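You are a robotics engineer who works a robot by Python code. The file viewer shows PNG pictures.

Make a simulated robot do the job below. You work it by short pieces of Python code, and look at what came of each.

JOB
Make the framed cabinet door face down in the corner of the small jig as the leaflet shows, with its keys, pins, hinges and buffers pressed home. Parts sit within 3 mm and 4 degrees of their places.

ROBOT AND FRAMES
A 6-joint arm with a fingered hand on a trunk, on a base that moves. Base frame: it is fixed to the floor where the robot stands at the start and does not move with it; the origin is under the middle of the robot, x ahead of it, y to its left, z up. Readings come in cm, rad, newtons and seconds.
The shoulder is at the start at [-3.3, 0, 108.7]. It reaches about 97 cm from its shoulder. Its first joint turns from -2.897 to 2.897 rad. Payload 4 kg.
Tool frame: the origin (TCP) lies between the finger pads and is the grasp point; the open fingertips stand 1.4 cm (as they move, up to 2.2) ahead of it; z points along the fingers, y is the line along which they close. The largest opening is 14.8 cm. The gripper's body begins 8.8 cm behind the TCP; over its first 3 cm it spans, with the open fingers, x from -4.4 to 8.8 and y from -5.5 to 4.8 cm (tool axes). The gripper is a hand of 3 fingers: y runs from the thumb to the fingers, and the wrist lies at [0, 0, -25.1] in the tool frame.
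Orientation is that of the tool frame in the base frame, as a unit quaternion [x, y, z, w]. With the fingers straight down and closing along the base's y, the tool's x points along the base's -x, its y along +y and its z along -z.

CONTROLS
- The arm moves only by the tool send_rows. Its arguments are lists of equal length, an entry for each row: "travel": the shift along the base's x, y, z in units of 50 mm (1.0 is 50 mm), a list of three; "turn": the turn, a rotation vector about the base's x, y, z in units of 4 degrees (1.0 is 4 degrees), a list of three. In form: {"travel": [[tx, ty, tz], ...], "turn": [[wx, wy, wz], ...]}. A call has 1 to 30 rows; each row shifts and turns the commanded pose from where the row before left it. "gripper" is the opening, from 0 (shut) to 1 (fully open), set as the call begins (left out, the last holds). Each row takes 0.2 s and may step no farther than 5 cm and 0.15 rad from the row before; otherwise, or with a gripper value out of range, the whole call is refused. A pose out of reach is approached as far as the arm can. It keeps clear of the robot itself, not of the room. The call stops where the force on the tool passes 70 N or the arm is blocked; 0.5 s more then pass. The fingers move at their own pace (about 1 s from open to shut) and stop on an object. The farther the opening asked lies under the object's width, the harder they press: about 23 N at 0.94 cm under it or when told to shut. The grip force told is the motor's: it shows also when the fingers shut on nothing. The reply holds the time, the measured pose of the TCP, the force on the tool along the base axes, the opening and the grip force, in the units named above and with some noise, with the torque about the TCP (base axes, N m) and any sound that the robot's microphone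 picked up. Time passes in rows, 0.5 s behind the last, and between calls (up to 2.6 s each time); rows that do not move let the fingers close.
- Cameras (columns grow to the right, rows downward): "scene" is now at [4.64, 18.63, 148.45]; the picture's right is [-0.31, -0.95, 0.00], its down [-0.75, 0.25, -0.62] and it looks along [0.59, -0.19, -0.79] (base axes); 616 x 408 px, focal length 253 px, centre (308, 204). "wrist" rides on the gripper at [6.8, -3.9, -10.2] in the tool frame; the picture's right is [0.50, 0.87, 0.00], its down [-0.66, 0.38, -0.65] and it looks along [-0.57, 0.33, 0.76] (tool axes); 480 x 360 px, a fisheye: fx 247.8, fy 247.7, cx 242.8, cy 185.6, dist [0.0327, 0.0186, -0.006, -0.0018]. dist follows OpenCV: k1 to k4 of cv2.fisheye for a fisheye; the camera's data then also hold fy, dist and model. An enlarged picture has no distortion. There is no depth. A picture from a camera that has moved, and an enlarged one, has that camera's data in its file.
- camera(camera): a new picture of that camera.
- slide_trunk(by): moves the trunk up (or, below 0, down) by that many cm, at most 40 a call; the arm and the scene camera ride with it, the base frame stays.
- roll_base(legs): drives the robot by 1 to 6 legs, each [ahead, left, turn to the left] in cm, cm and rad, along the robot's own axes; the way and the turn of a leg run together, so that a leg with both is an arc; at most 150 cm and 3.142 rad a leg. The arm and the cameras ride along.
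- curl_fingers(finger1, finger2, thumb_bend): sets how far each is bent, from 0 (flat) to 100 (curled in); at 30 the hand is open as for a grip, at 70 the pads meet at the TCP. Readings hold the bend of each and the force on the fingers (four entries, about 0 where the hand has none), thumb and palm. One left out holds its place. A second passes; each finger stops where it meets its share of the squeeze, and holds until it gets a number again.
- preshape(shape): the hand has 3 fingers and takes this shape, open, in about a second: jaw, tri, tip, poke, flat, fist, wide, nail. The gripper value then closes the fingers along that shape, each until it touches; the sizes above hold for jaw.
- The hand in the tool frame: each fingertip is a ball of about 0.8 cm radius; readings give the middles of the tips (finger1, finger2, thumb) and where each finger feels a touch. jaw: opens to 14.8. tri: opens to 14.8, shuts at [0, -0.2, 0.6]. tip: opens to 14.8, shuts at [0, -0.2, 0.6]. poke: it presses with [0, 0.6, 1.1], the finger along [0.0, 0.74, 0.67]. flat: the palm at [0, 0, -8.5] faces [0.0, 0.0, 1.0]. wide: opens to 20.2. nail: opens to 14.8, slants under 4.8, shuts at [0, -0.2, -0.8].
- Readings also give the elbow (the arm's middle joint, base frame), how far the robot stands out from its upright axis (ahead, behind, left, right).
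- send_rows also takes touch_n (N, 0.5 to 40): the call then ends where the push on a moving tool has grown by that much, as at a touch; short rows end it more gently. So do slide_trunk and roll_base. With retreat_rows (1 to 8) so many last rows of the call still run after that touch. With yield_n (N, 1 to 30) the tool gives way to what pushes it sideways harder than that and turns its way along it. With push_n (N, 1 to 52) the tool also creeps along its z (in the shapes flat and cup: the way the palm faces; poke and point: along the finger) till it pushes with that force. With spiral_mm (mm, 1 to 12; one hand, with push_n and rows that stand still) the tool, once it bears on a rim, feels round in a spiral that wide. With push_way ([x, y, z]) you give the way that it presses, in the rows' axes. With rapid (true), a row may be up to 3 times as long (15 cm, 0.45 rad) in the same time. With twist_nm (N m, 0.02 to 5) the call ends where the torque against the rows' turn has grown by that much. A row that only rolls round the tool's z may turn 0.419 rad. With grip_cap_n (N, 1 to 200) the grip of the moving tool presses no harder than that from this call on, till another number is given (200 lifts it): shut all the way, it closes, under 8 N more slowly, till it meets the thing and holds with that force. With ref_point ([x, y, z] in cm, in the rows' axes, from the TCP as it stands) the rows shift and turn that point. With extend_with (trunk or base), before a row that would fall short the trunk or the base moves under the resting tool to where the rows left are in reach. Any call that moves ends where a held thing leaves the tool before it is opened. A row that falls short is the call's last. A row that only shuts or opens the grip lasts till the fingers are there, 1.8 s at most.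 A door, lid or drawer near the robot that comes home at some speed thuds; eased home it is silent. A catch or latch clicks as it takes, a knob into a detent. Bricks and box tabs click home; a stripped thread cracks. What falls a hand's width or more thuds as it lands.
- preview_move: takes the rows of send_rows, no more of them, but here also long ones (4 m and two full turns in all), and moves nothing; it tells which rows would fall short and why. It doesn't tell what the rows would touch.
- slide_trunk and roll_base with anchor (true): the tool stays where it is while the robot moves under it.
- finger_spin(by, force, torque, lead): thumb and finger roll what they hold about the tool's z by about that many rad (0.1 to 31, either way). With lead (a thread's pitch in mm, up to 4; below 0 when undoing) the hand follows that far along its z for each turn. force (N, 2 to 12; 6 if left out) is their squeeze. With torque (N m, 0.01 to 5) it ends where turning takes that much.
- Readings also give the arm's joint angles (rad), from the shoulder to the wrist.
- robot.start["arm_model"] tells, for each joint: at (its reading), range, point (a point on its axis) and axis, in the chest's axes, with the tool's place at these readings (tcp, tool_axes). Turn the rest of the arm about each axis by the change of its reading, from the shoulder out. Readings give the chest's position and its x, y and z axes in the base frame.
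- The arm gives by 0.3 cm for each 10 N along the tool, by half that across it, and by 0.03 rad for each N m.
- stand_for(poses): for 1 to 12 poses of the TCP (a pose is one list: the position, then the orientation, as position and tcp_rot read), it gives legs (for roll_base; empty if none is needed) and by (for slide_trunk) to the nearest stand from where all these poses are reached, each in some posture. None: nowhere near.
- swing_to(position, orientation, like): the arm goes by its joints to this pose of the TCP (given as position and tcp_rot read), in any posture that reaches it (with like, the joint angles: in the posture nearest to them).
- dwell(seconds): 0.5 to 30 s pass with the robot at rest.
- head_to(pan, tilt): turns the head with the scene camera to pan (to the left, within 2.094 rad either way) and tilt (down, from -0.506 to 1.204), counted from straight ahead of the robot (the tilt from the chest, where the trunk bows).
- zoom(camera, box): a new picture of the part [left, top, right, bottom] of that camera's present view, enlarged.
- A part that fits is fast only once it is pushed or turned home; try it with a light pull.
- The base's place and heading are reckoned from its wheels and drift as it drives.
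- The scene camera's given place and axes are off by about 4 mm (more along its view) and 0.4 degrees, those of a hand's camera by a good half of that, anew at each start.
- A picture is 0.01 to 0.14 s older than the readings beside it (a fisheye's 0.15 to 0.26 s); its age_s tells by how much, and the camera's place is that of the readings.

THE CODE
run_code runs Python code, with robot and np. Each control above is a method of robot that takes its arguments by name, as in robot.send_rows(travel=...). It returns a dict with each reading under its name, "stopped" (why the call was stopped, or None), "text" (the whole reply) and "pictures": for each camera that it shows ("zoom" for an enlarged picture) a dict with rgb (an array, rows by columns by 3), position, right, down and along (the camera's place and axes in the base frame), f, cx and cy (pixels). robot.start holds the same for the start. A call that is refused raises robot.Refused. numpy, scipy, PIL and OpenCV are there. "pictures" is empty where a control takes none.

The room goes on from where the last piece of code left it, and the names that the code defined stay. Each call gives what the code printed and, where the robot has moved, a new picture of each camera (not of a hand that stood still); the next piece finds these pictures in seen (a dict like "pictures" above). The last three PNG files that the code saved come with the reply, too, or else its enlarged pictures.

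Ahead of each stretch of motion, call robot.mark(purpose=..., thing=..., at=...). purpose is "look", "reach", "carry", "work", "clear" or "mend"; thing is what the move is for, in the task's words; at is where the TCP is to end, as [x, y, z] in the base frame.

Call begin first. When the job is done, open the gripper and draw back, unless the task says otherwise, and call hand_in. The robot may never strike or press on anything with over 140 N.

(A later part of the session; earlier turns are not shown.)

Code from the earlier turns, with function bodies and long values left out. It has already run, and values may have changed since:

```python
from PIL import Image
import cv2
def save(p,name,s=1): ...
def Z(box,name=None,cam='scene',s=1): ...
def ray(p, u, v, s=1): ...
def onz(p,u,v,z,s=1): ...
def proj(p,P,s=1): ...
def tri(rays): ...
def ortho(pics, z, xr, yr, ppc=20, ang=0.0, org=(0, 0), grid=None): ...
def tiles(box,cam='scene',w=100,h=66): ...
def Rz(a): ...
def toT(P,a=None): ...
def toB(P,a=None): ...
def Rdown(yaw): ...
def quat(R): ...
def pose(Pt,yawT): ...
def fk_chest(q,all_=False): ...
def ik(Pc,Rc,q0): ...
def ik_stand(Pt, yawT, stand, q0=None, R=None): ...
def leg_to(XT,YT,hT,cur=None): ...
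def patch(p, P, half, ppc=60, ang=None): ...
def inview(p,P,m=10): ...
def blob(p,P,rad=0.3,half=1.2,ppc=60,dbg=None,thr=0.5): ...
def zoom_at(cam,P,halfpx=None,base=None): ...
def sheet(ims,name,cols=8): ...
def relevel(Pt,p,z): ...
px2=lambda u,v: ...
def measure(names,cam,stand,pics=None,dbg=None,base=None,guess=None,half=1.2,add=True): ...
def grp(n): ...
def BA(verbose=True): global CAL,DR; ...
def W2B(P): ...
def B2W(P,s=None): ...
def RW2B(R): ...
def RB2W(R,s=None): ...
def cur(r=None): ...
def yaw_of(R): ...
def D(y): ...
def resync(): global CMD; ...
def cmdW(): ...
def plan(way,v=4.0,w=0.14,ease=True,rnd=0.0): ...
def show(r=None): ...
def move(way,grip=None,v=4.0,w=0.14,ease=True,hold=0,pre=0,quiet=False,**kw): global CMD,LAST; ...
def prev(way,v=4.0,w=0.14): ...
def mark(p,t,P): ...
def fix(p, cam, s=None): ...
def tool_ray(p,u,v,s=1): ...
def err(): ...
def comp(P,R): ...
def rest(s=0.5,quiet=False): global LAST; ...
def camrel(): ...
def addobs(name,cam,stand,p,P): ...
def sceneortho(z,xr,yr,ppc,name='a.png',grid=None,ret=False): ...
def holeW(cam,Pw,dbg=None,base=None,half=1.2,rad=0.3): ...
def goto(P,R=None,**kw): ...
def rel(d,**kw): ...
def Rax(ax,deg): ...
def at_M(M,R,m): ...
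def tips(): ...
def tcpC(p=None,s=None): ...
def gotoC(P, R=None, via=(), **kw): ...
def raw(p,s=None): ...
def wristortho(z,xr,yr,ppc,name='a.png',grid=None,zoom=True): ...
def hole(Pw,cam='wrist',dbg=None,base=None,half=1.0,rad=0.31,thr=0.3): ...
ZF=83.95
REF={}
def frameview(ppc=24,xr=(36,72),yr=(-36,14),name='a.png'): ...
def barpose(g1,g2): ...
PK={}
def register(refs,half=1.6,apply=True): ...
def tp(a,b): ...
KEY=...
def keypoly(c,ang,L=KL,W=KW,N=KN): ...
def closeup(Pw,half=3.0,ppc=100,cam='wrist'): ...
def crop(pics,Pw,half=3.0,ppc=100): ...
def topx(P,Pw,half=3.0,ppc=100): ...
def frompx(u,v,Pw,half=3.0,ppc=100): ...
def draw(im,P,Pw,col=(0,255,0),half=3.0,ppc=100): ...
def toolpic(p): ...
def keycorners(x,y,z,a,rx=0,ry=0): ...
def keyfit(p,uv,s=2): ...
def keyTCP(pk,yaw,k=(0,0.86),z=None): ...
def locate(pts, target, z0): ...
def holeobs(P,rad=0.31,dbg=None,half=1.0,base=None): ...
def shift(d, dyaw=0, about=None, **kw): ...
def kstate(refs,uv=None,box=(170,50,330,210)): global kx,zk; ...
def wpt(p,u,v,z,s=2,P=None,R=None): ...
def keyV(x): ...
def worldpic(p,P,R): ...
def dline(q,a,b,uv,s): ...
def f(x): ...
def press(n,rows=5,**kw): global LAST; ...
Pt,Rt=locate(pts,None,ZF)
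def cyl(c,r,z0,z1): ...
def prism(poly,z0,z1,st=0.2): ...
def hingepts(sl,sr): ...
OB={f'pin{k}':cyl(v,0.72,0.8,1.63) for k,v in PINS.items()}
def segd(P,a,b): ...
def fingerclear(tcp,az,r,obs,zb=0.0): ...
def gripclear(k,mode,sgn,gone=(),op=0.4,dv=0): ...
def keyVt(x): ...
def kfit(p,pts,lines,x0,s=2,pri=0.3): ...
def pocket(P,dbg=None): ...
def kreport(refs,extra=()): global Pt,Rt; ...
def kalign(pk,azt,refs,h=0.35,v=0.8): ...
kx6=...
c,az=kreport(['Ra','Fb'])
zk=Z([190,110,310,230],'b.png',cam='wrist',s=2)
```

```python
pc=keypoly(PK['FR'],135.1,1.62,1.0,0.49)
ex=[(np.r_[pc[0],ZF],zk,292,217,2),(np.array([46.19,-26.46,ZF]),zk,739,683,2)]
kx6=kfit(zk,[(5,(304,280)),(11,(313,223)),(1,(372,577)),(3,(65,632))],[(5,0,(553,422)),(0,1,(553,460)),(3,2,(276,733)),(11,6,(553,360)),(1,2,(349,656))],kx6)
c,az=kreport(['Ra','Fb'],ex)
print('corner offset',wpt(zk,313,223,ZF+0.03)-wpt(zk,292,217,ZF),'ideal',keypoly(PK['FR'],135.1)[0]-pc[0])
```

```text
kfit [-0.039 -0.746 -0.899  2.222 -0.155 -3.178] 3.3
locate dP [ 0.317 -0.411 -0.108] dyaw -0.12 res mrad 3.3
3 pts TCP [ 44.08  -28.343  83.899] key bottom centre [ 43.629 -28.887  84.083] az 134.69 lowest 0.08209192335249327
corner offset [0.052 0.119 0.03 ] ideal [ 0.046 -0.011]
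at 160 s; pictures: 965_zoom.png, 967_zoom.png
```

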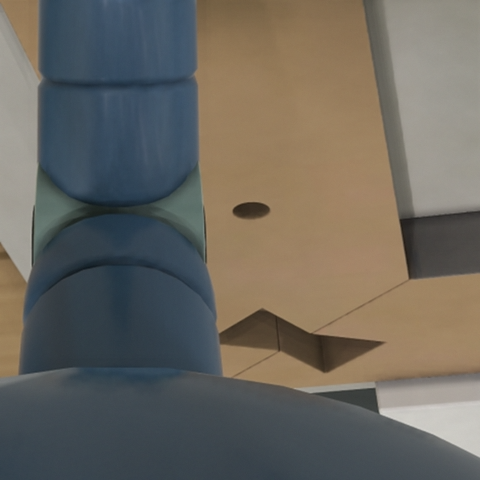

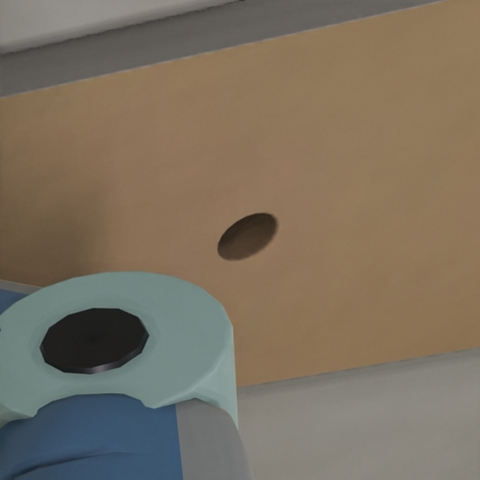

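```python
shift([0.02,-0.11,0.0],ease=False,hold=2)
zk=Z([190,110,310,230],'b.png',cam='wrist',s=2);
```

```text
t=160.7 stop=None P=[ 43.719 -28.132  84.   ] yaw=-43.00 tilt=0.26 dcmd=[-0.112 -0.146  0.02 ] F=[ 0.347 -0.7    0.2  ] T=[ 0.007 -0.012  0.   ] w=2.05 gf=5.0
   tips [[1.5, 0.91, -0.93], [-1.26, 0.8, -0.95], [0.02, -1.82, -0.95]] ff [4.6, 1.2, 0.0, 0.1, 6.0, 0.0] bend [71.0, 72.0, 57.0] q [0.806, 0.499, 0.0, 2.018, 0.225, 0.525, -1.82]
   > mean force: [-0.1, -0.43, 0.31]
   > touch: [[1.24, 0.41, -0.89], [-1.41, 0.12, -0.89], [0.19, -1.28, -0.66]]
   > joints allow a turn about the tool's z of: [4.712, -1.047]
at 161 s; pictures: scene, wrist, b.png
```

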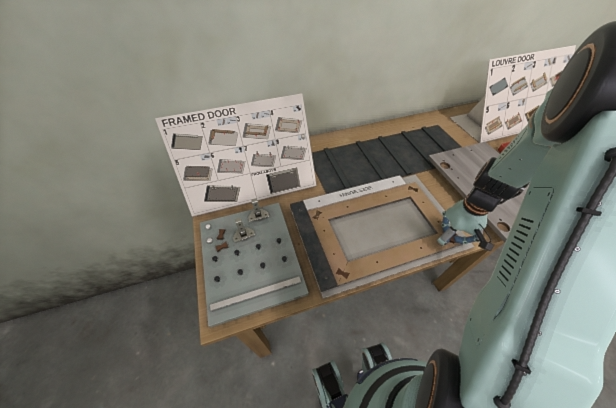

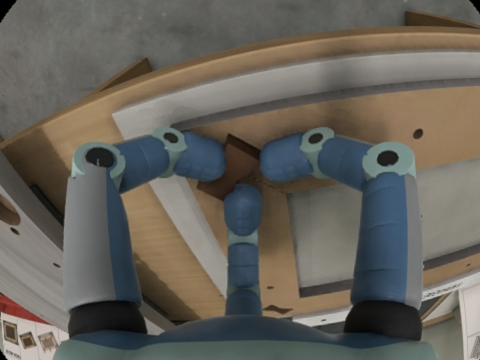

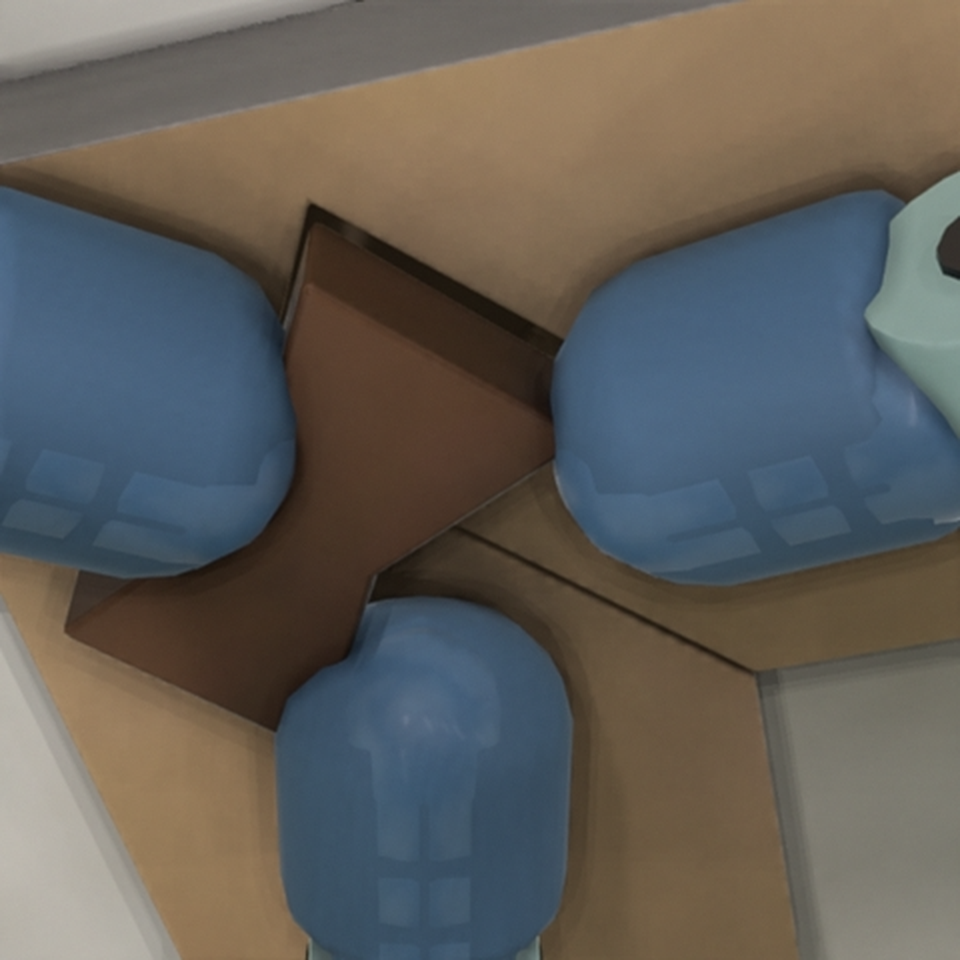

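```python
move([],grip=2.75/14.8,hold=2,quiet=True)
zk=Z([190,110,310,230],'a.png',cam='wrist',s=2);
mark('work','key',[43.67,-29,83.9])
shift([0,0,1.3],v=1.0,hold=1,quiet=True)
zk=Z([190,90,310,210],'b.png',cam='wrist',s=2);
```

```text
at 163 s; pictures: scene, wrist, a.png, b.png
```

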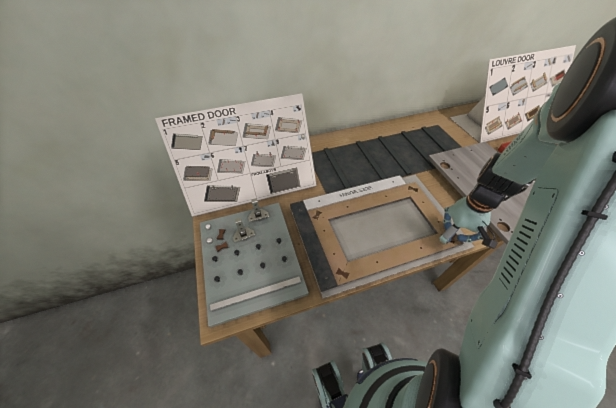

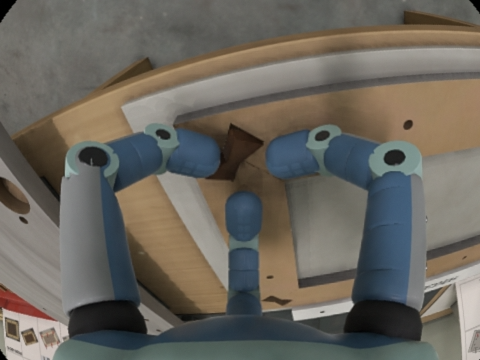

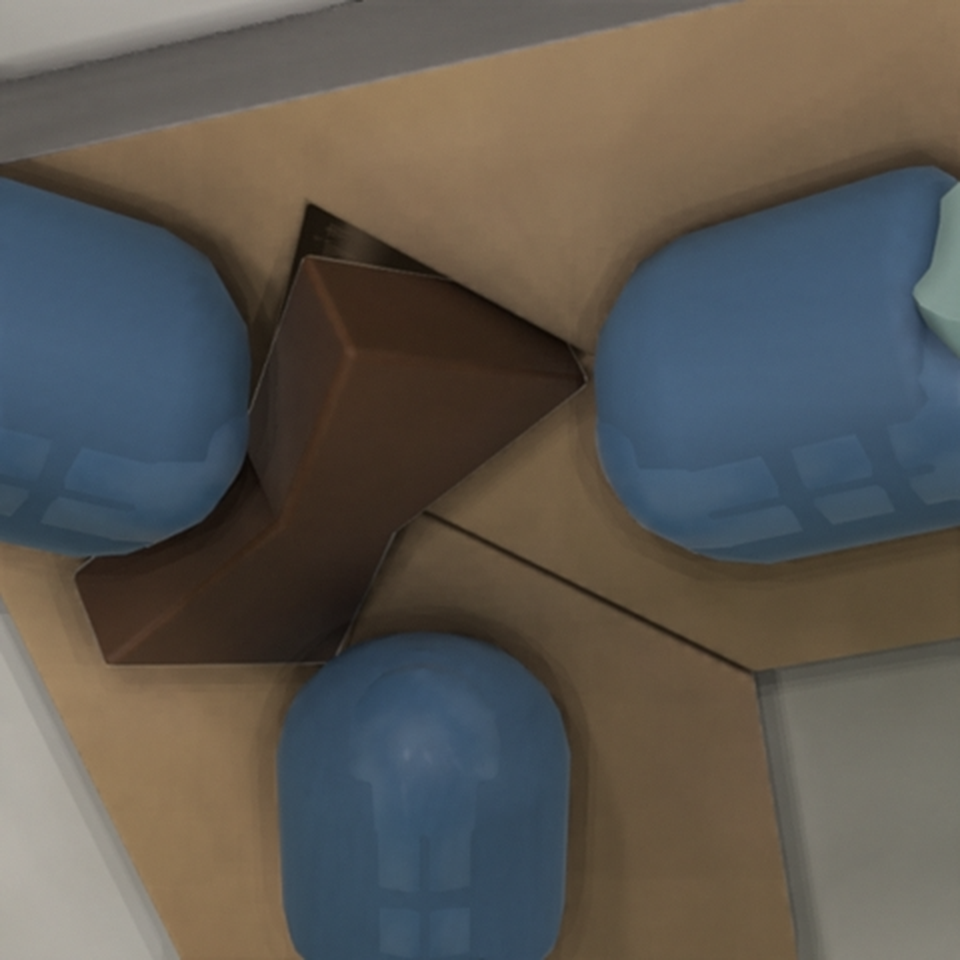

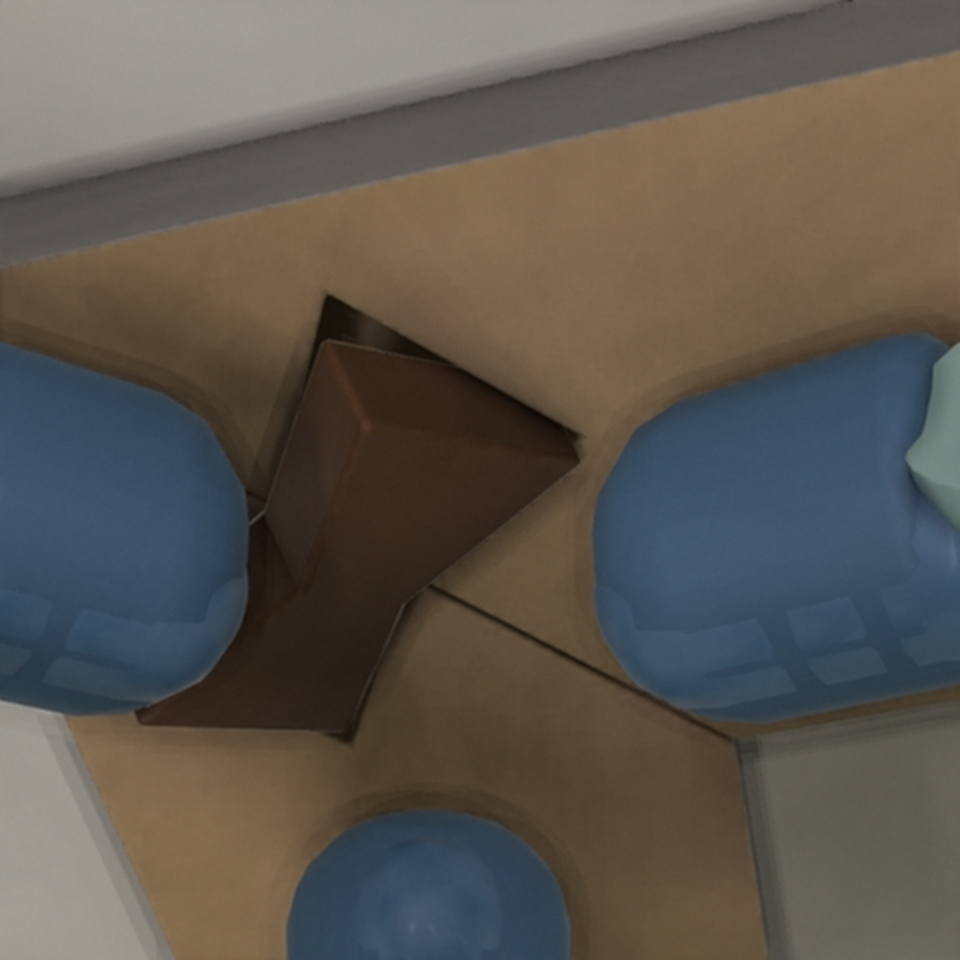

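```python
ex=[(np.r_[pc[0],ZF],zk,327,293,2),(np.array([46.19,-26.46,ZF]),zk,738,741,2),(np.r_[pc[5],ZF],zk,584,438,2)]
kx6=kfit(zk,[(5,(366,425)),(11,(325,341)),(0,(580,458)),(1,(405,602)),(4,(303,586)),(10,(265,512))],[(3,2,(145,724)),(3,2,(345,733)),(1,2,(352,725))],[0,-0.6,0.8,2,0,25],pri=0.01)
c,az=kreport(['Ra','Fb'],ex)
V=np.r_[keyVt(kx6)]@Rt.T+Pt;print(V-PK['FR']);print(keypoly([0,0],135.1))
```

```text
kfit [-0.137 -0.433  0.638  2.741  4.177 29.498] 4.4
locate dP [ 0.213 -0.466 -0.124] dyaw -0.13 res mrad 3.8
5 pts TCP [ 44.052 -28.511  85.086] key bottom centre [ 43.562 -29.139  83.828] az 134.11 lowest -0.7249230177959447
[[-0.333  1.823  0.135]
 [ 0.456  0.367  0.272]
 [ 1.86  -0.439 -0.102]
 [ 0.697 -1.669  0.865]
 [-0.093 -0.213  0.729]
 [-1.497  0.593  1.103]
 [-0.623  1.608 -0.487]
 [ 0.166  0.152 -0.351]
 [ 1.57  -0.655 -0.725]
 [ 0.407 -1.885  0.242]
 [-0.383 -0.429  0.106]
 [-1.787  0.378  0.48 ]]
[[-1.807  0.425]
 [-0.325 -0.326]
 [ 0.431 -1.806]
 [ 1.807 -0.425]
 [ 0.325  0.326]
 [-0.431  1.806]]
at 163 s; pictures: 978_zoom.png, 980_zoom.png
```

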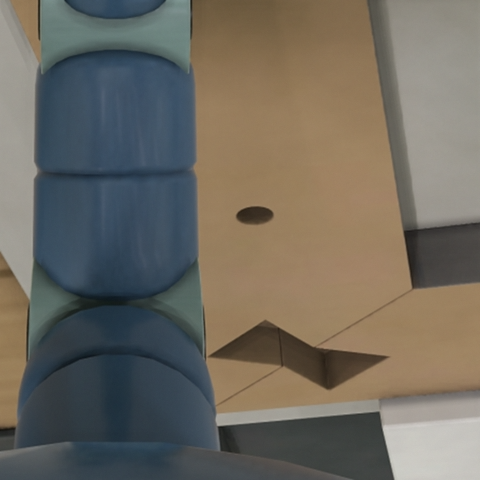

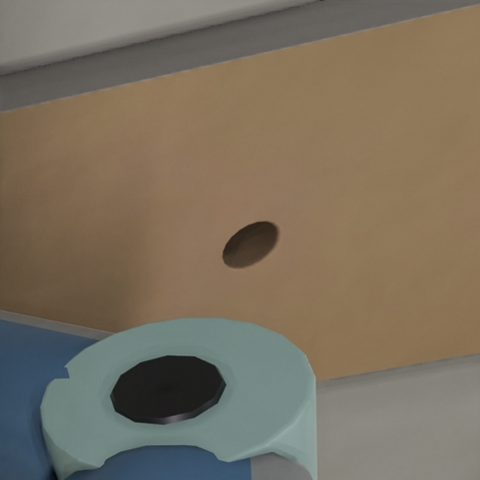

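```python
mark('mend','key',[42.9,-29.85,84.6])
w_=np.array([0.707,0.707,0]);ax_=np.array([-0.707,0.707,0])
resync();P0=cur()[0]
d=(PK['FR']-1.15*w_-0.07*ax_)-Pt;d[2]=0.3
move([(P0+[0,0,0.3],None),(P0+d,None)],grip=2.35/14.8,v=1.0,hold=1,quiet=True)
zk=Z([190,90,310,210],'a.png',cam='wrist',s=2);
P0=cmdW()[0]
move([(P0+[0,0,-0.55],None),(P0+[0,0,-1.1]-0.45*w_,None)],v=0.12,ease=False,touch_n=4)
rest(0.5,True)
zk=Z([190,90,310,210],'b.png',cam='wrist',s=2);
```

```text
t=166.4 stop=None P=[ 42.481 -29.697  84.53 ] yaw=-43.00 tilt=0.32 dcmd=[0.184 0.104 0.11 ] F=[ 0.171 -0.144  0.5  ] T=[-0.012 -0.007 -0.04 ] w=2.36 gf=0.1
   tips [[1.7, 0.99, -0.8], [-1.66, 0.98, -0.81], [0.06, -1.92, -0.78]] ff [0.0, 0.0, 0.0, 0.0, 0.0, 0.0] bend [69.0, 69.0, 57.0] q [0.855, 0.496, 0.0, 2.011, 0.229, 0.541, -1.873]
   > joints allow a turn about the tool's z of: [4.887, -1.047]
at 167 s; pictures: scene, wrist, a.png, b.png
```

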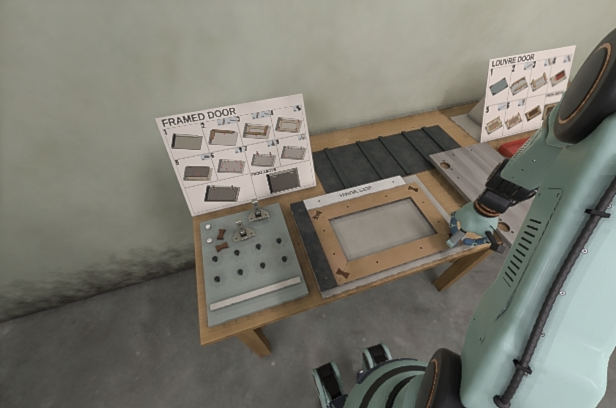

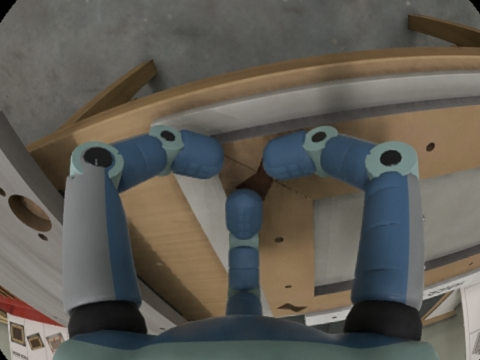

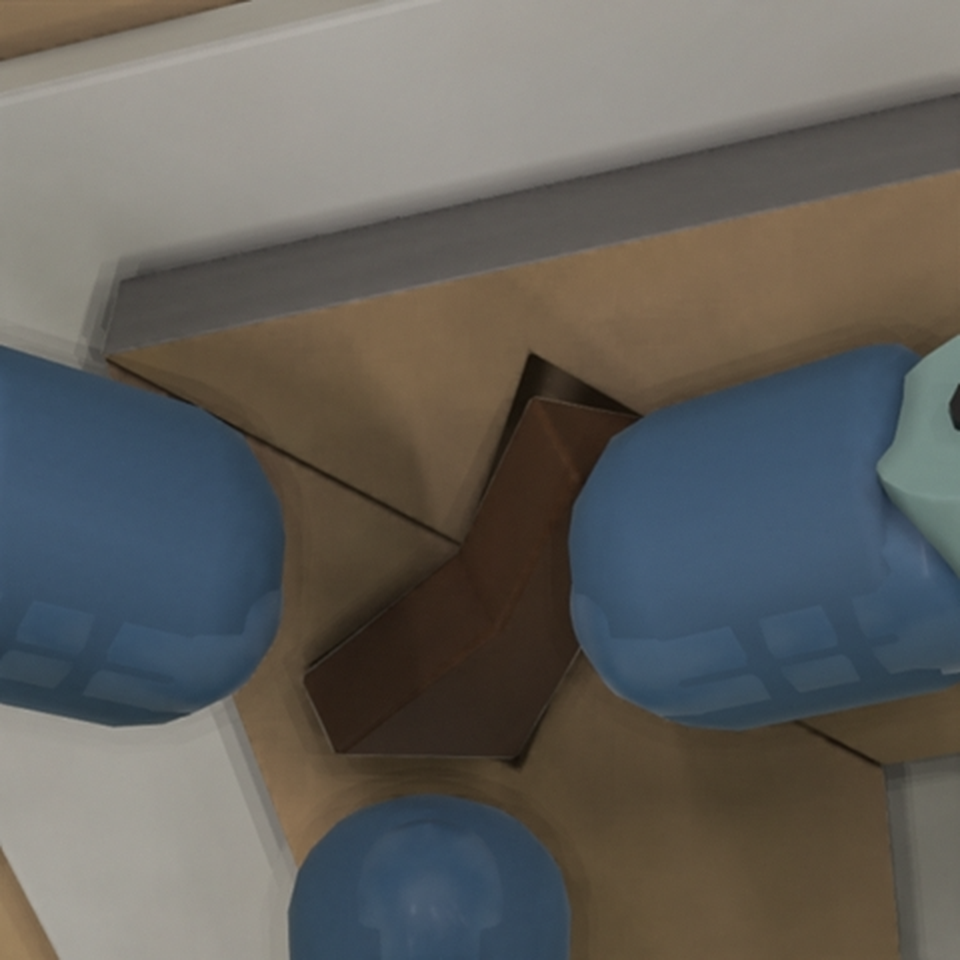

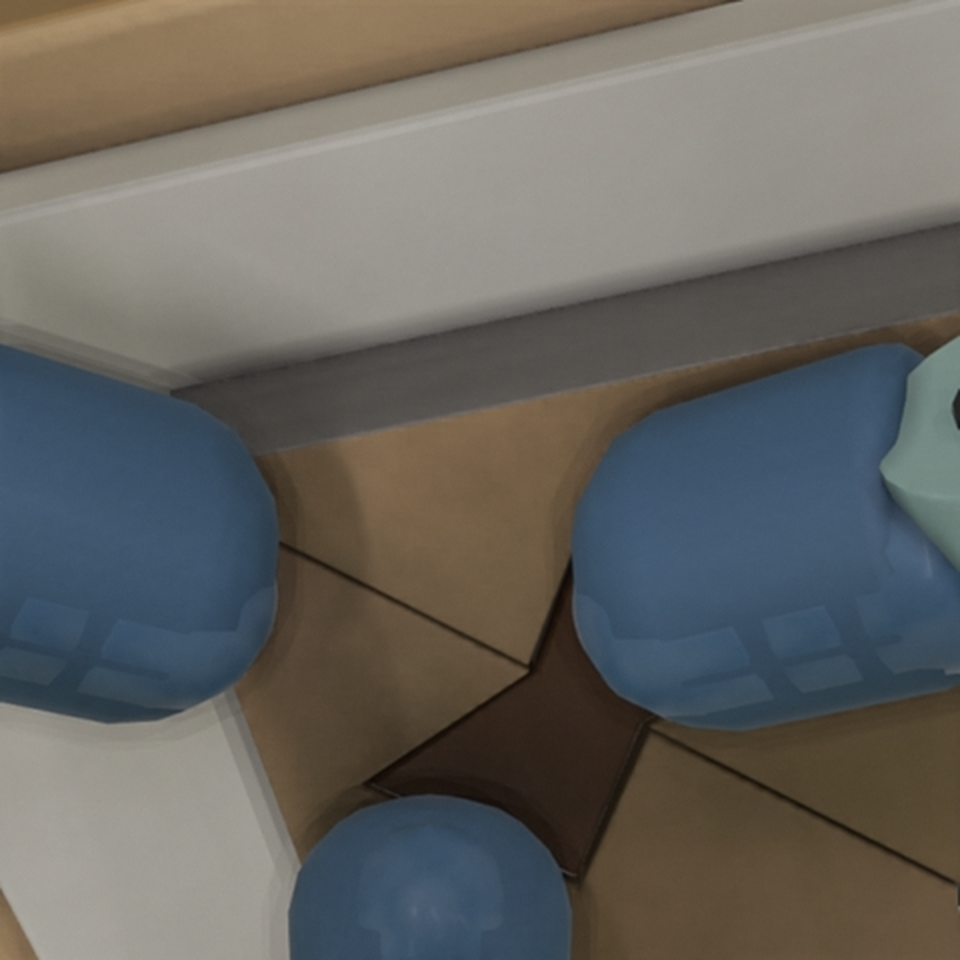

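```python
mark('work','key',[43.67,-29,84.0])
c,az=kreport(['Rb','Ra','Fb'])
def keyheight(pk,azk):
    pics=closeup(pk,2.5);im=crop(pics,pk,2.5,140);im=(255*(np.clip(im/170.,0,1))**0.7).astype(np.uint8);return im
d=PK['FR']-Pt;d[2]=0
shift(d,grip=0,v=0.8,hold=3,grip_cap_n=10,quiet=True)
shift([0,0,-1.0],v=0.2,ease=False,touch_n=3)
c,az=kreport(['Rb','Ra','Fb'])
press(25,8)
c,az=kreport(['Rb','Ra','Fb'])
print([hole(REF[k],'scene') for k in ('Fb','Ra','Rb')])
```

```text
locate dP [ 0.262 -0.399  0.094] dyaw -0.04 res mrad 0.5
3 pts TCP [ 42.658 -30.074  84.516] key bottom centre [ 42.171 -30.702  83.257] az 134.19 lowest -1.2931417538546413
t=169.8 stop=stopped in row 4: the force on the tool changed by as much as was asked; the commanded pose now lies on the row's line, as far along as the tool got P=[ 43.389 -28.65   84.08 ] yaw=-43.00 tilt=0.32 dcmd=[0.081 0.077 0.66 ] F=[ 0.93  -0.839  1.4  ] T=[-0.007  0.012  0.   ] w=0.0 gf=10.0
   tips [[0.72, 0.42, -0.85], [-0.53, 0.36, -0.74], [0.09, -0.71, -0.88]] ff [0.0, 0.0, 0.0, 0.1, 0.0, 0.0] bend [74.0, 75.0, 64.0] q [0.822, 0.501, 0.0, 2.012, 0.227, 0.529, -1.84]
   > joints allow a turn about the tool's z of: [4.712, -1.047]
   > stopped in row 4: the force on the tool changed by as much as was asked; the commanded pose now lies on the row's line, as far along as the tool got
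locate dP [ 0.262 -0.533 -0.025] dyaw 0.02 res mrad 1.7
3 pts TCP [ 43.633 -29.103  84.09 ] key bottom centre [ 43.145 -29.732  82.831] az 134.27 lowest -1.7198046169297072
t=171.6 stop=None P=[ 43.294 -28.833  83.76 ] yaw=-43.00 tilt=0.34 dcmd=[-0.095 -0.183 -0.32 ] F=[-1.171  0.692 23.7  ] T=[ 0.014  0.058 -0.03 ] w=0.01 gf=10.1
   tips [[0.63, 0.42, -1.01], [-0.57, 0.42, -1.02], [0.08, -0.64, -1.07]] ff [24.7, 0.0, 0.0, 0.0, 28.7, 0.0] bend [75.0, 75.0, 85.0] q [0.822, 0.508, 0.0, 2.012, 0.229, 0.522, -1.841]
   > mean force: [-1.23, 0.36, 20.02]
   > touch: [[0.3, 0.38, -0.51], -, [-0.13, -0.26, -0.45]]
   > joints allow a turn about the tool's z of: [4.887, -1.047]
locate dP [ 0.241 -0.469  0.099] dyaw 0.11 res mrad 0.9
3 pts TCP [ 43.61  -29.143  83.841] key bottom centre [ 43.125 -29.775  82.584] az 134.31 lowest -1.9633231268395832
[array([ 43.656, -18.718,  83.95 ]), array([ 57.799, -28.993,  83.95 ]), array([ 49.763, -28.995,  83.95 ])]
at 172 s; pictures: scene, wrist, 1013_zoom.png, 1015_zoom.png, 1017_zoom.png
```

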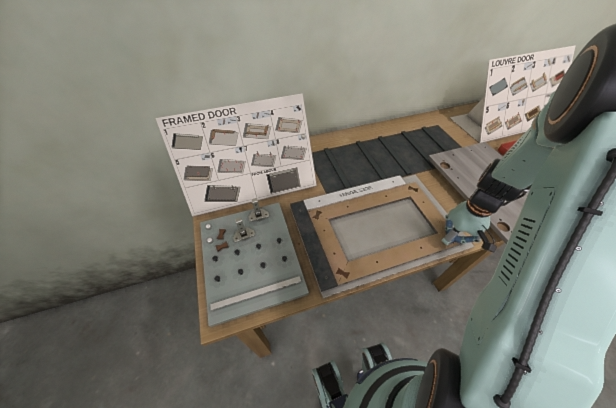

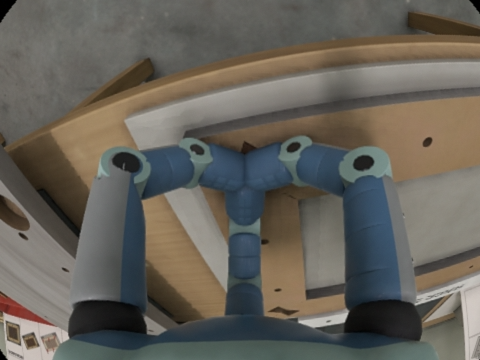

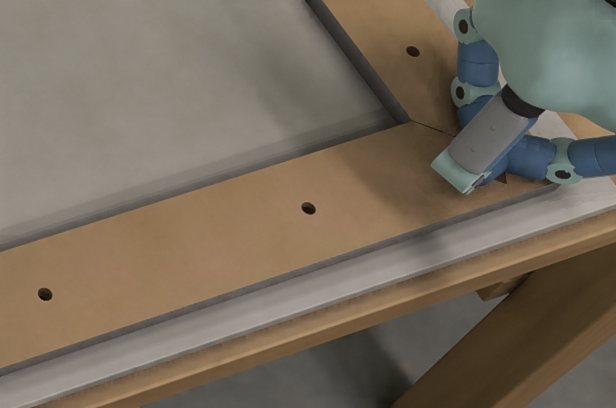

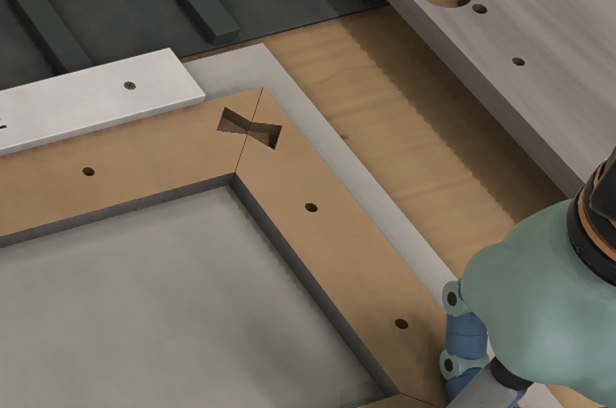

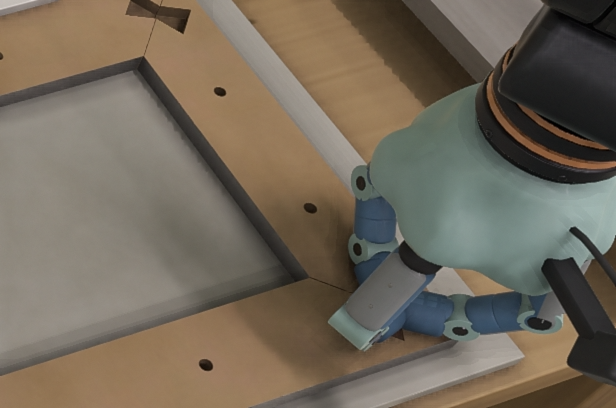

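```python
mark('clear','key',[45,-26,90])
resync();P0=cur()[0]
move([(P0+[0,0,1.2],None),(P0+[0.3,0.3,2.6],None)],grip=2.2/14.8,v=1.5,hold=1,quiet=True)
zq=zoom_at('wrist',W2B(PK['FR']),halfpx=30);im=cv2.resize(zq['rgb'],None,fx=2,fy=2,interpolation=cv2.INTER_CUBIC);Image.fromarray((255*(np.clip(im/170.,0,1))**0.7).astype(np.uint8)).save('a.png')
z=zoom_at('scene',W2B(PK['FL']),halfpx=20);save(z,'b.png',1.5)
```

```text
at 173 s; pictures: scene, wrist, a.png, b.png
```

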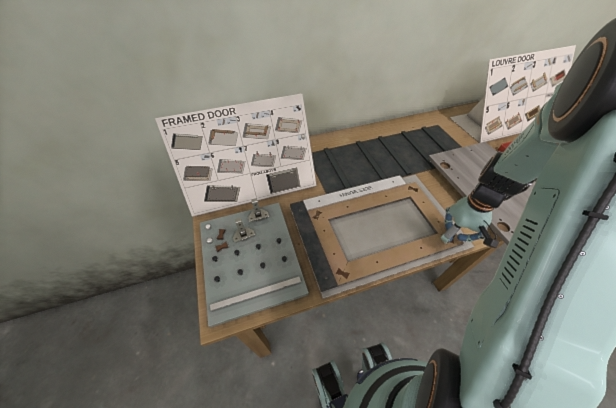

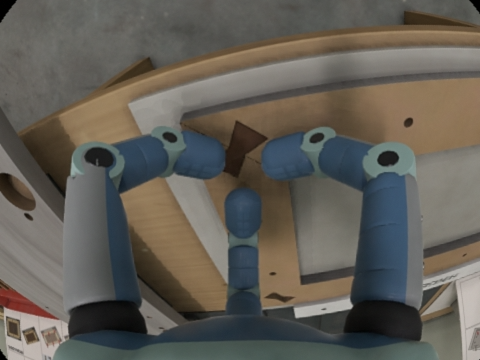

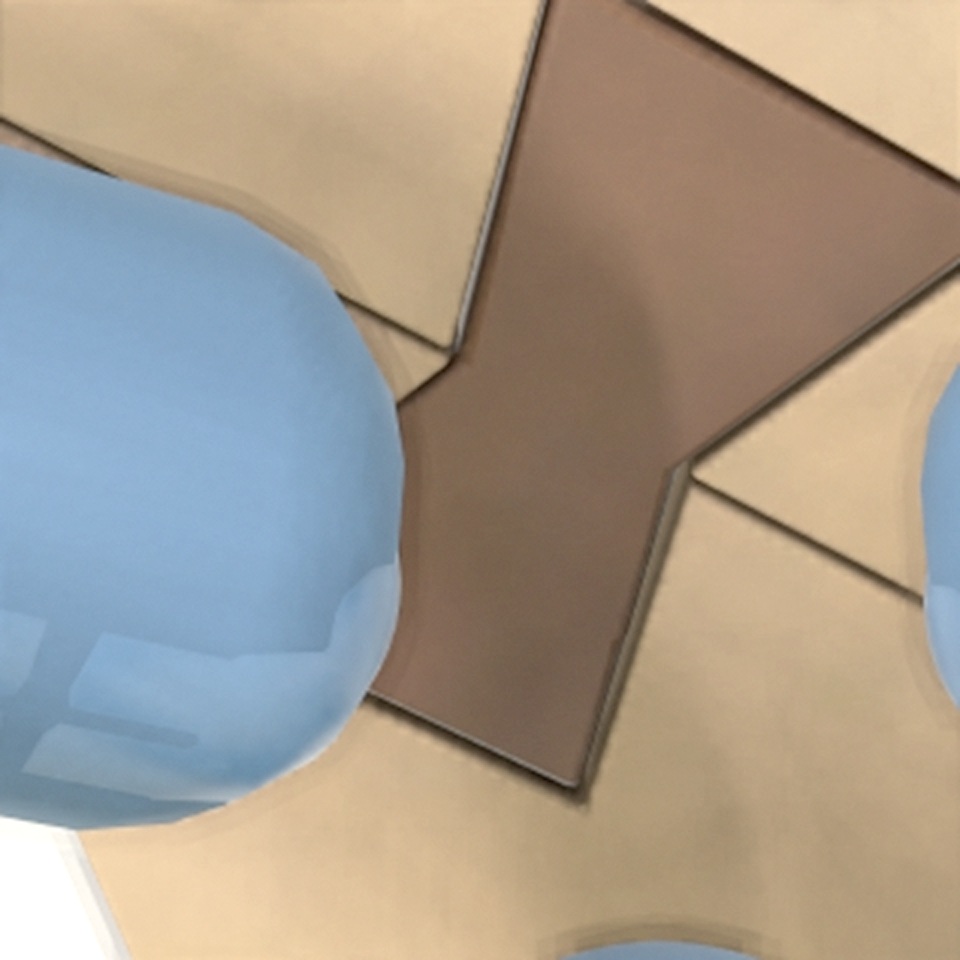

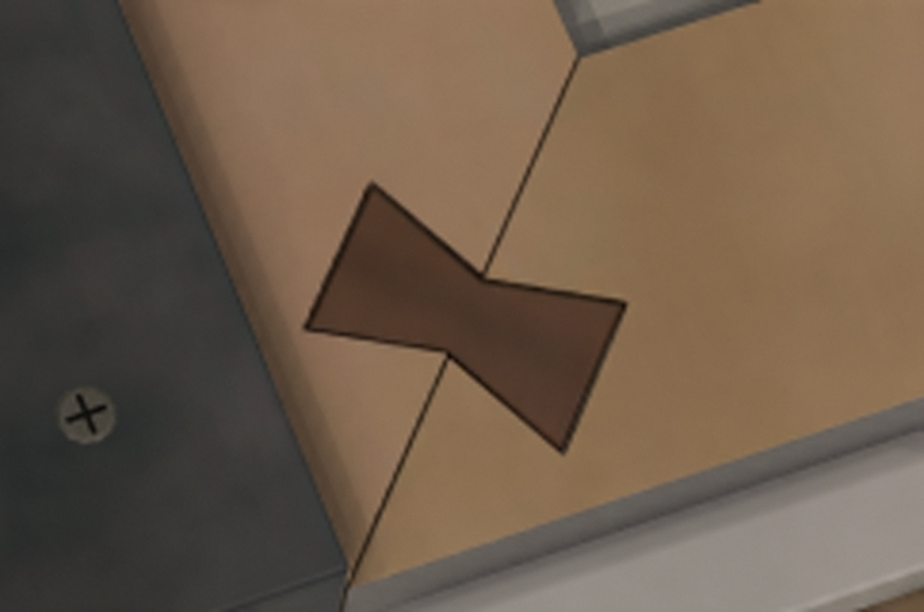

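```python
def search(k,th0,gone,dvs,r_list=(1.85,1.95,2.05)):
    c,a=KEY[k];obs=[o for o in OB if o not in gone];u=np.array([np.cos(np.radians(th0)),np.sin(np.radians(th0))]);v=np.array([-u[1],u[0]]);out=[]
    for dv in dvs:
        for r in r_list:
            for du in (0.7,0.86,1.0):
                for dl in (-0.2,-0.1,0,0.1,0.2):
                    t=c[:2]+du*u+dl*v;cl=[fingerclear(t,th0+dv+s,r,obs) for s in (0,120,240)]
                    out.append((min(x[0] for x in cl)-0.004*abs(dv),dv,r,du,dl,t.round(2),[(round(float(d),2),n) for d,n in cl]))
    out.sort(key=lambda o:-o[0])
    for o in out[:3]: print(o)
search('K4',341.5,('K2',),(-10,-13,-16,-19,-22))
search('K3',99.1,('K2','K4'),(0,-5,-10))
```

```text
(np.float64(-0.17144282437639075), -16, 2.05, 0.86, -0.2, array([66.77, 34.64]), [(0.41, 'K4'), (0.36, 'K4'), (-0.11, 'h1')])
(np.float64(-0.19373027474916277), -16, 1.95, 1.0, -0.2, array([66.9 , 34.59]), [(0.45, 'K4'), (0.22, 'K4'), (-0.13, 'h1')])
(np.float64(-0.20191640488340118), -13, 1.85, 1.0, -0.1, array([66.94, 34.69]), [(0.39, 'K4'), (0.23, 'K4'), (-0.15, 'h1')])
(np.float64(0.2738316057238044), 0, 2.05, 1.0, 0, array([61.59, 36.37]), [(0.7, 'K3'), (0.27, 'K3'), (0.27, 'K3')])
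(np.float64(0.20885747855239759), -5, 2.05, 1.0, -0.2, array([61.79, 36.4 ]), [(0.67, 'K3'), (0.23, 'K3'), (0.31, 'K3')])
(np.float64(0.20553009373675246), 0, 1.95, 1.0, 0, array([61.59, 36.37]), [(0.6, 'K3'), (0.21, 'K3'), (0.21, 'K3')])
at 173 s; pictures: none, as the robot has not moved
```

```python
mark('reach','key',[66.9,34.6,83.6])
resync()
way=[([47,-20,90],D(-30)),([58,15,93],D(35)),([66.3,33.5,93],D(55.5)),([66.87,34.62,91.5],D(55.5)),([66.87,34.62,86.3],D(55.5))]
prev(way)
move(way,grip=2.3/14.8,hold=2);print(tcpC()[0])
c,a=KEY['K4'];pics=closeup(c,4.5);im=crop(pics,c,4.5,80);im=np.clip(im*1.4,0,255).astype(np.uint8);draw(im,keypoly(c,a),c,half=4.5,ppc=80);Image.fromarray(im).save('a.png')
z=zoom_at('scene',W2B([65,34,86]),halfpx=36);save(z,'b.png',1.5)
```

```text
20 every row is in reach
fingertips at the last pose, as now bent (base frame): [[55.8, 47.3, 87.1], [57.0, 50.3, 87.1], [59.1, 47.8, 87.1]]
t=177.1 stop=None P=[66.852 34.566 86.22 ] yaw=55.51 tilt=0.16 dcmd=[-0.018 -0.054 -0.08 ] F=[ 0.055 -0.63  -0.4  ] T=[-0.022 -0.005  0.   ] w=2.19 gf=0.1
   tips [[1.7, 1.06, -0.76], [-1.53, 0.92, -0.79], [-0.12, -1.92, -0.75]] ff [0.0, 0.0, 0.1, 0.0, 0.0, 0.1] bend [69.0, 70.0, 57.0] q [-0.527, 0.768, 0.0, 1.297, -0.099, 0.941, -1.965]
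   > mean force: [0.01, 0.13, -0.23]
   > joints allow a turn about the tool's z of: [4.887, -1.047]
[66.824 34.562 86.238]
at 177 s; pictures: scene, wrist, a.png, b.png
```

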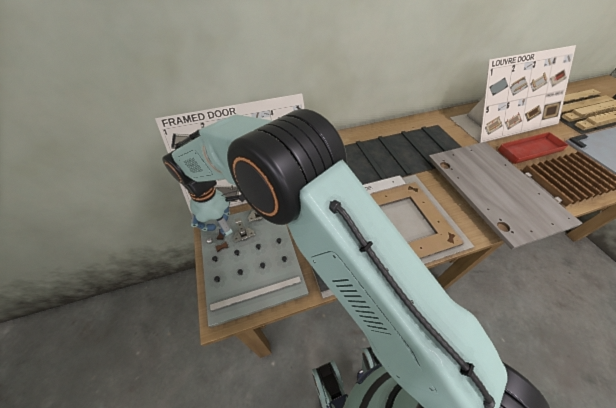

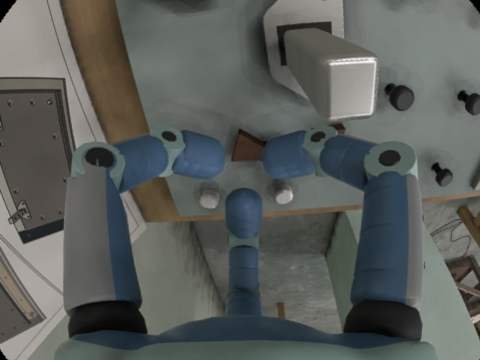

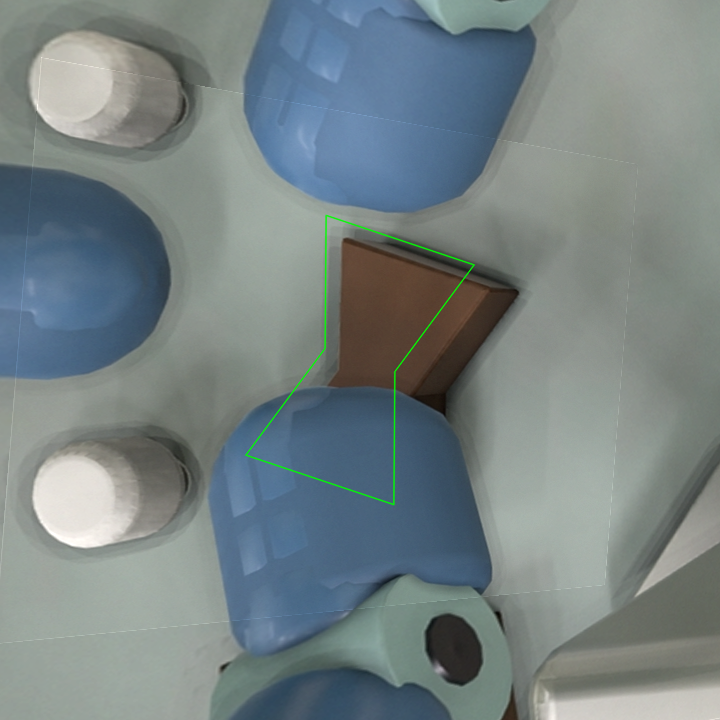

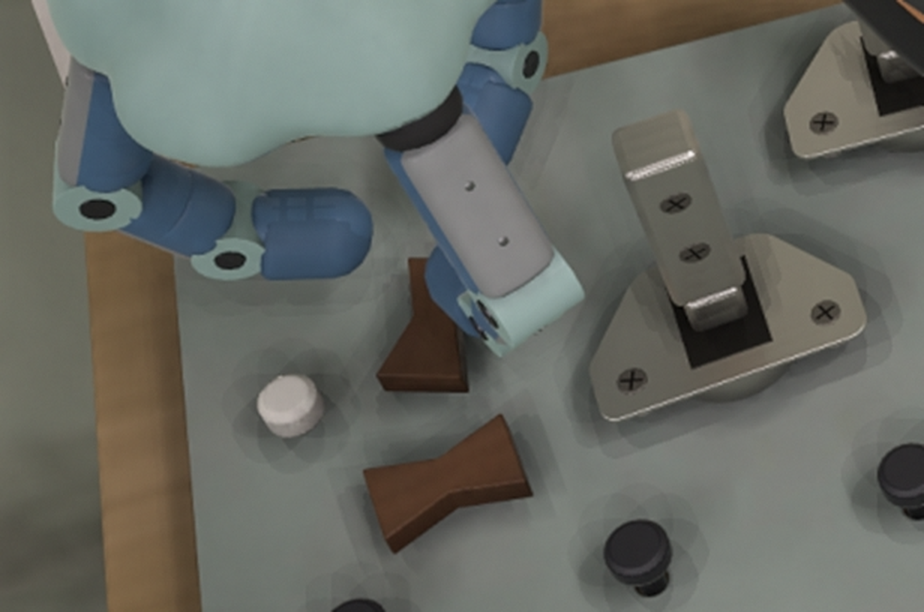

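```python
shift([-0.17,0.02,-1.6],v=1.0,quiet=True)
shift([0,0,-1.5],v=0.2,ease=False,touch_n=2)
print(tcpC()[0])
Z([170,90,380,250],'b.png',cam='wrist',s=2);
z=zoom_at('scene',W2B([65,34,84.5]),halfpx=26);save(z,'a.png',1.5)
```

```text
t=180.2 stop=stopped in row 8: the force on the tool changed by as much as was asked; the commanded pose now lies on the row's line, as far along as the tool got P=[66.703 34.674 83.52 ] yaw=55.51 tilt=0.11 dcmd=[0.003 0.034 0.32 ] F=[ 0.199 -0.459  0.6  ] T=[-0.021 -0.046 -0.01 ] w=2.25 gf=0.0
   tips [[1.66, 1.03, -0.76], [-1.69, 0.93, -0.73], [-0.12, -1.92, -0.75]] ff [0.0, 0.0, 0.0, 0.1, 0.7, 0.0] bend [70.0, 69.0, 57.0] q [-0.524, 0.805, 0.0, 1.311, -0.103, 0.888, -1.962]
   > touch: [-, -, [-0.05, -1.91, 0.03]]
   > joints allow a turn about the tool's z of: [4.887, -1.047]
   > stopped in row 8: the force on the tool changed by as much as was asked; the commanded pose now lies on the row's line, as far along as the tool got
[66.862 34.424 83.564]
at 180 s; pictures: scene, wrist, b.png, a.png
```

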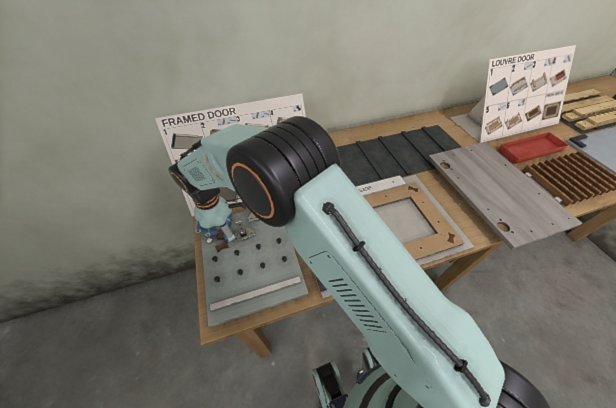

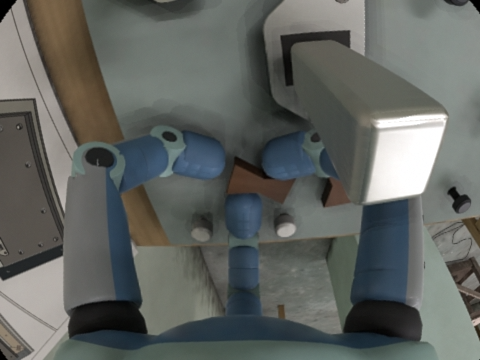

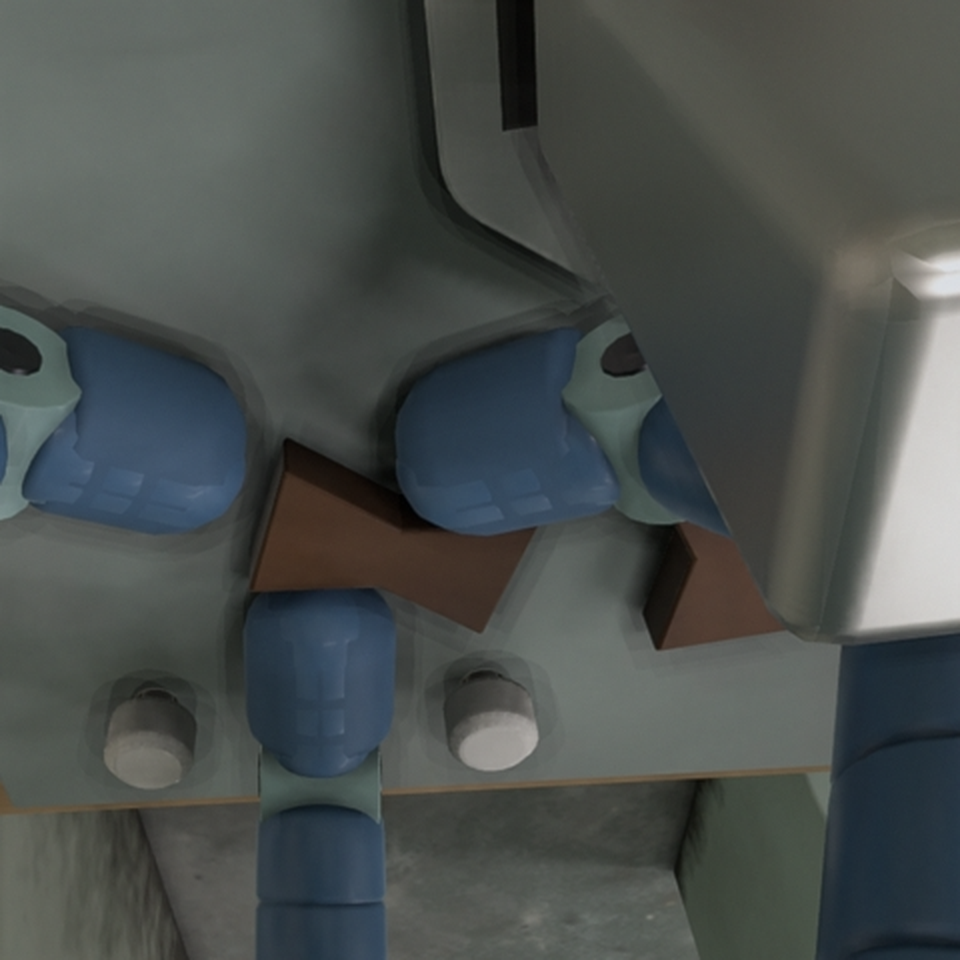

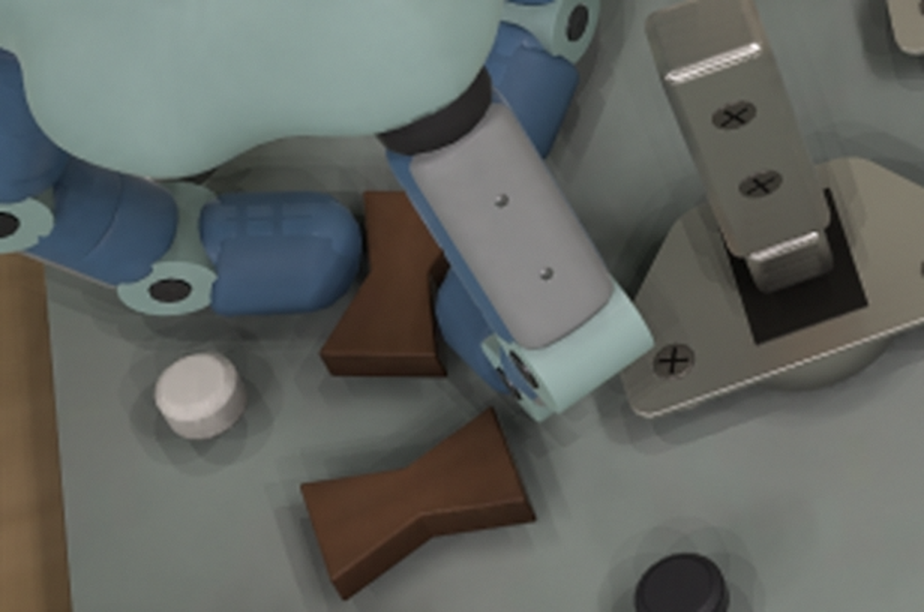

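```python
move([],grip=0,hold=5,grip_cap_n=5)
mark('carry','key',[63.8,5.65,84.2])
shift([0,0,2.0],v=0.8,ease=False,hold=1)
zk=Z([190,110,310,230],'b.png',cam='wrist',s=2);
```

```text
t=181.3 stop=None P=[66.701 34.664 83.49 ] yaw=55.51 tilt=0.16 dcmd=[-0.002 -0.01  -0.03 ] F=[ 0.759 -0.696 -1.2  ] T=[0.017 0.027 0.02 ] w=1.3 gf=5.1
   tips [[1.18, 0.72, -0.86], [-1.13, 0.76, -0.88], [-0.01, -1.28, -0.93]] ff [3.5, 3.8, 0.0, 0.0, 2.9, 0.1] bend [72.0, 72.0, 60.0] q [-0.524, 0.806, 0.0, 1.311, -0.103, 0.888, -1.962]
   > mean force: [0.08, -0.16, 0.7]
   > touch: [[0.61, 0.63, -0.84], [-0.69, 0.51, -0.85], [-0.07, -0.72, -0.86]]
   > joints allow a turn about the tool's z of: [4.887, -1.047]
t=182.3 stop=None P=[66.586 34.568 85.51 ] yaw=55.51 tilt=0.16 dcmd=[-0.118 -0.105 -0.01 ] F=[-0.455 -0.611 -0.2  ] T=[-0.005 -0.019  0.   ] w=1.29 gf=4.9
   tips [[1.18, 0.72, -0.86], [-1.18, 0.62, -0.88], [0.0, -1.37, -0.98]] ff [3.6, 3.7, 0.1, 0.1, 2.8, 0.0] bend [72.0, 72.0, 60.0] q [-0.525, 0.773, 0.0, 1.309, -0.101, 0.922, -1.963]
   > touch: [[0.59, 0.6, -0.79], [-0.7, 0.52, -0.94], [0.02, -0.67, -0.87]]
   > joints allow a turn about the tool's z of: [4.887, -1.047]
at 182 s; pictures: scene, wrist, b.png
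```

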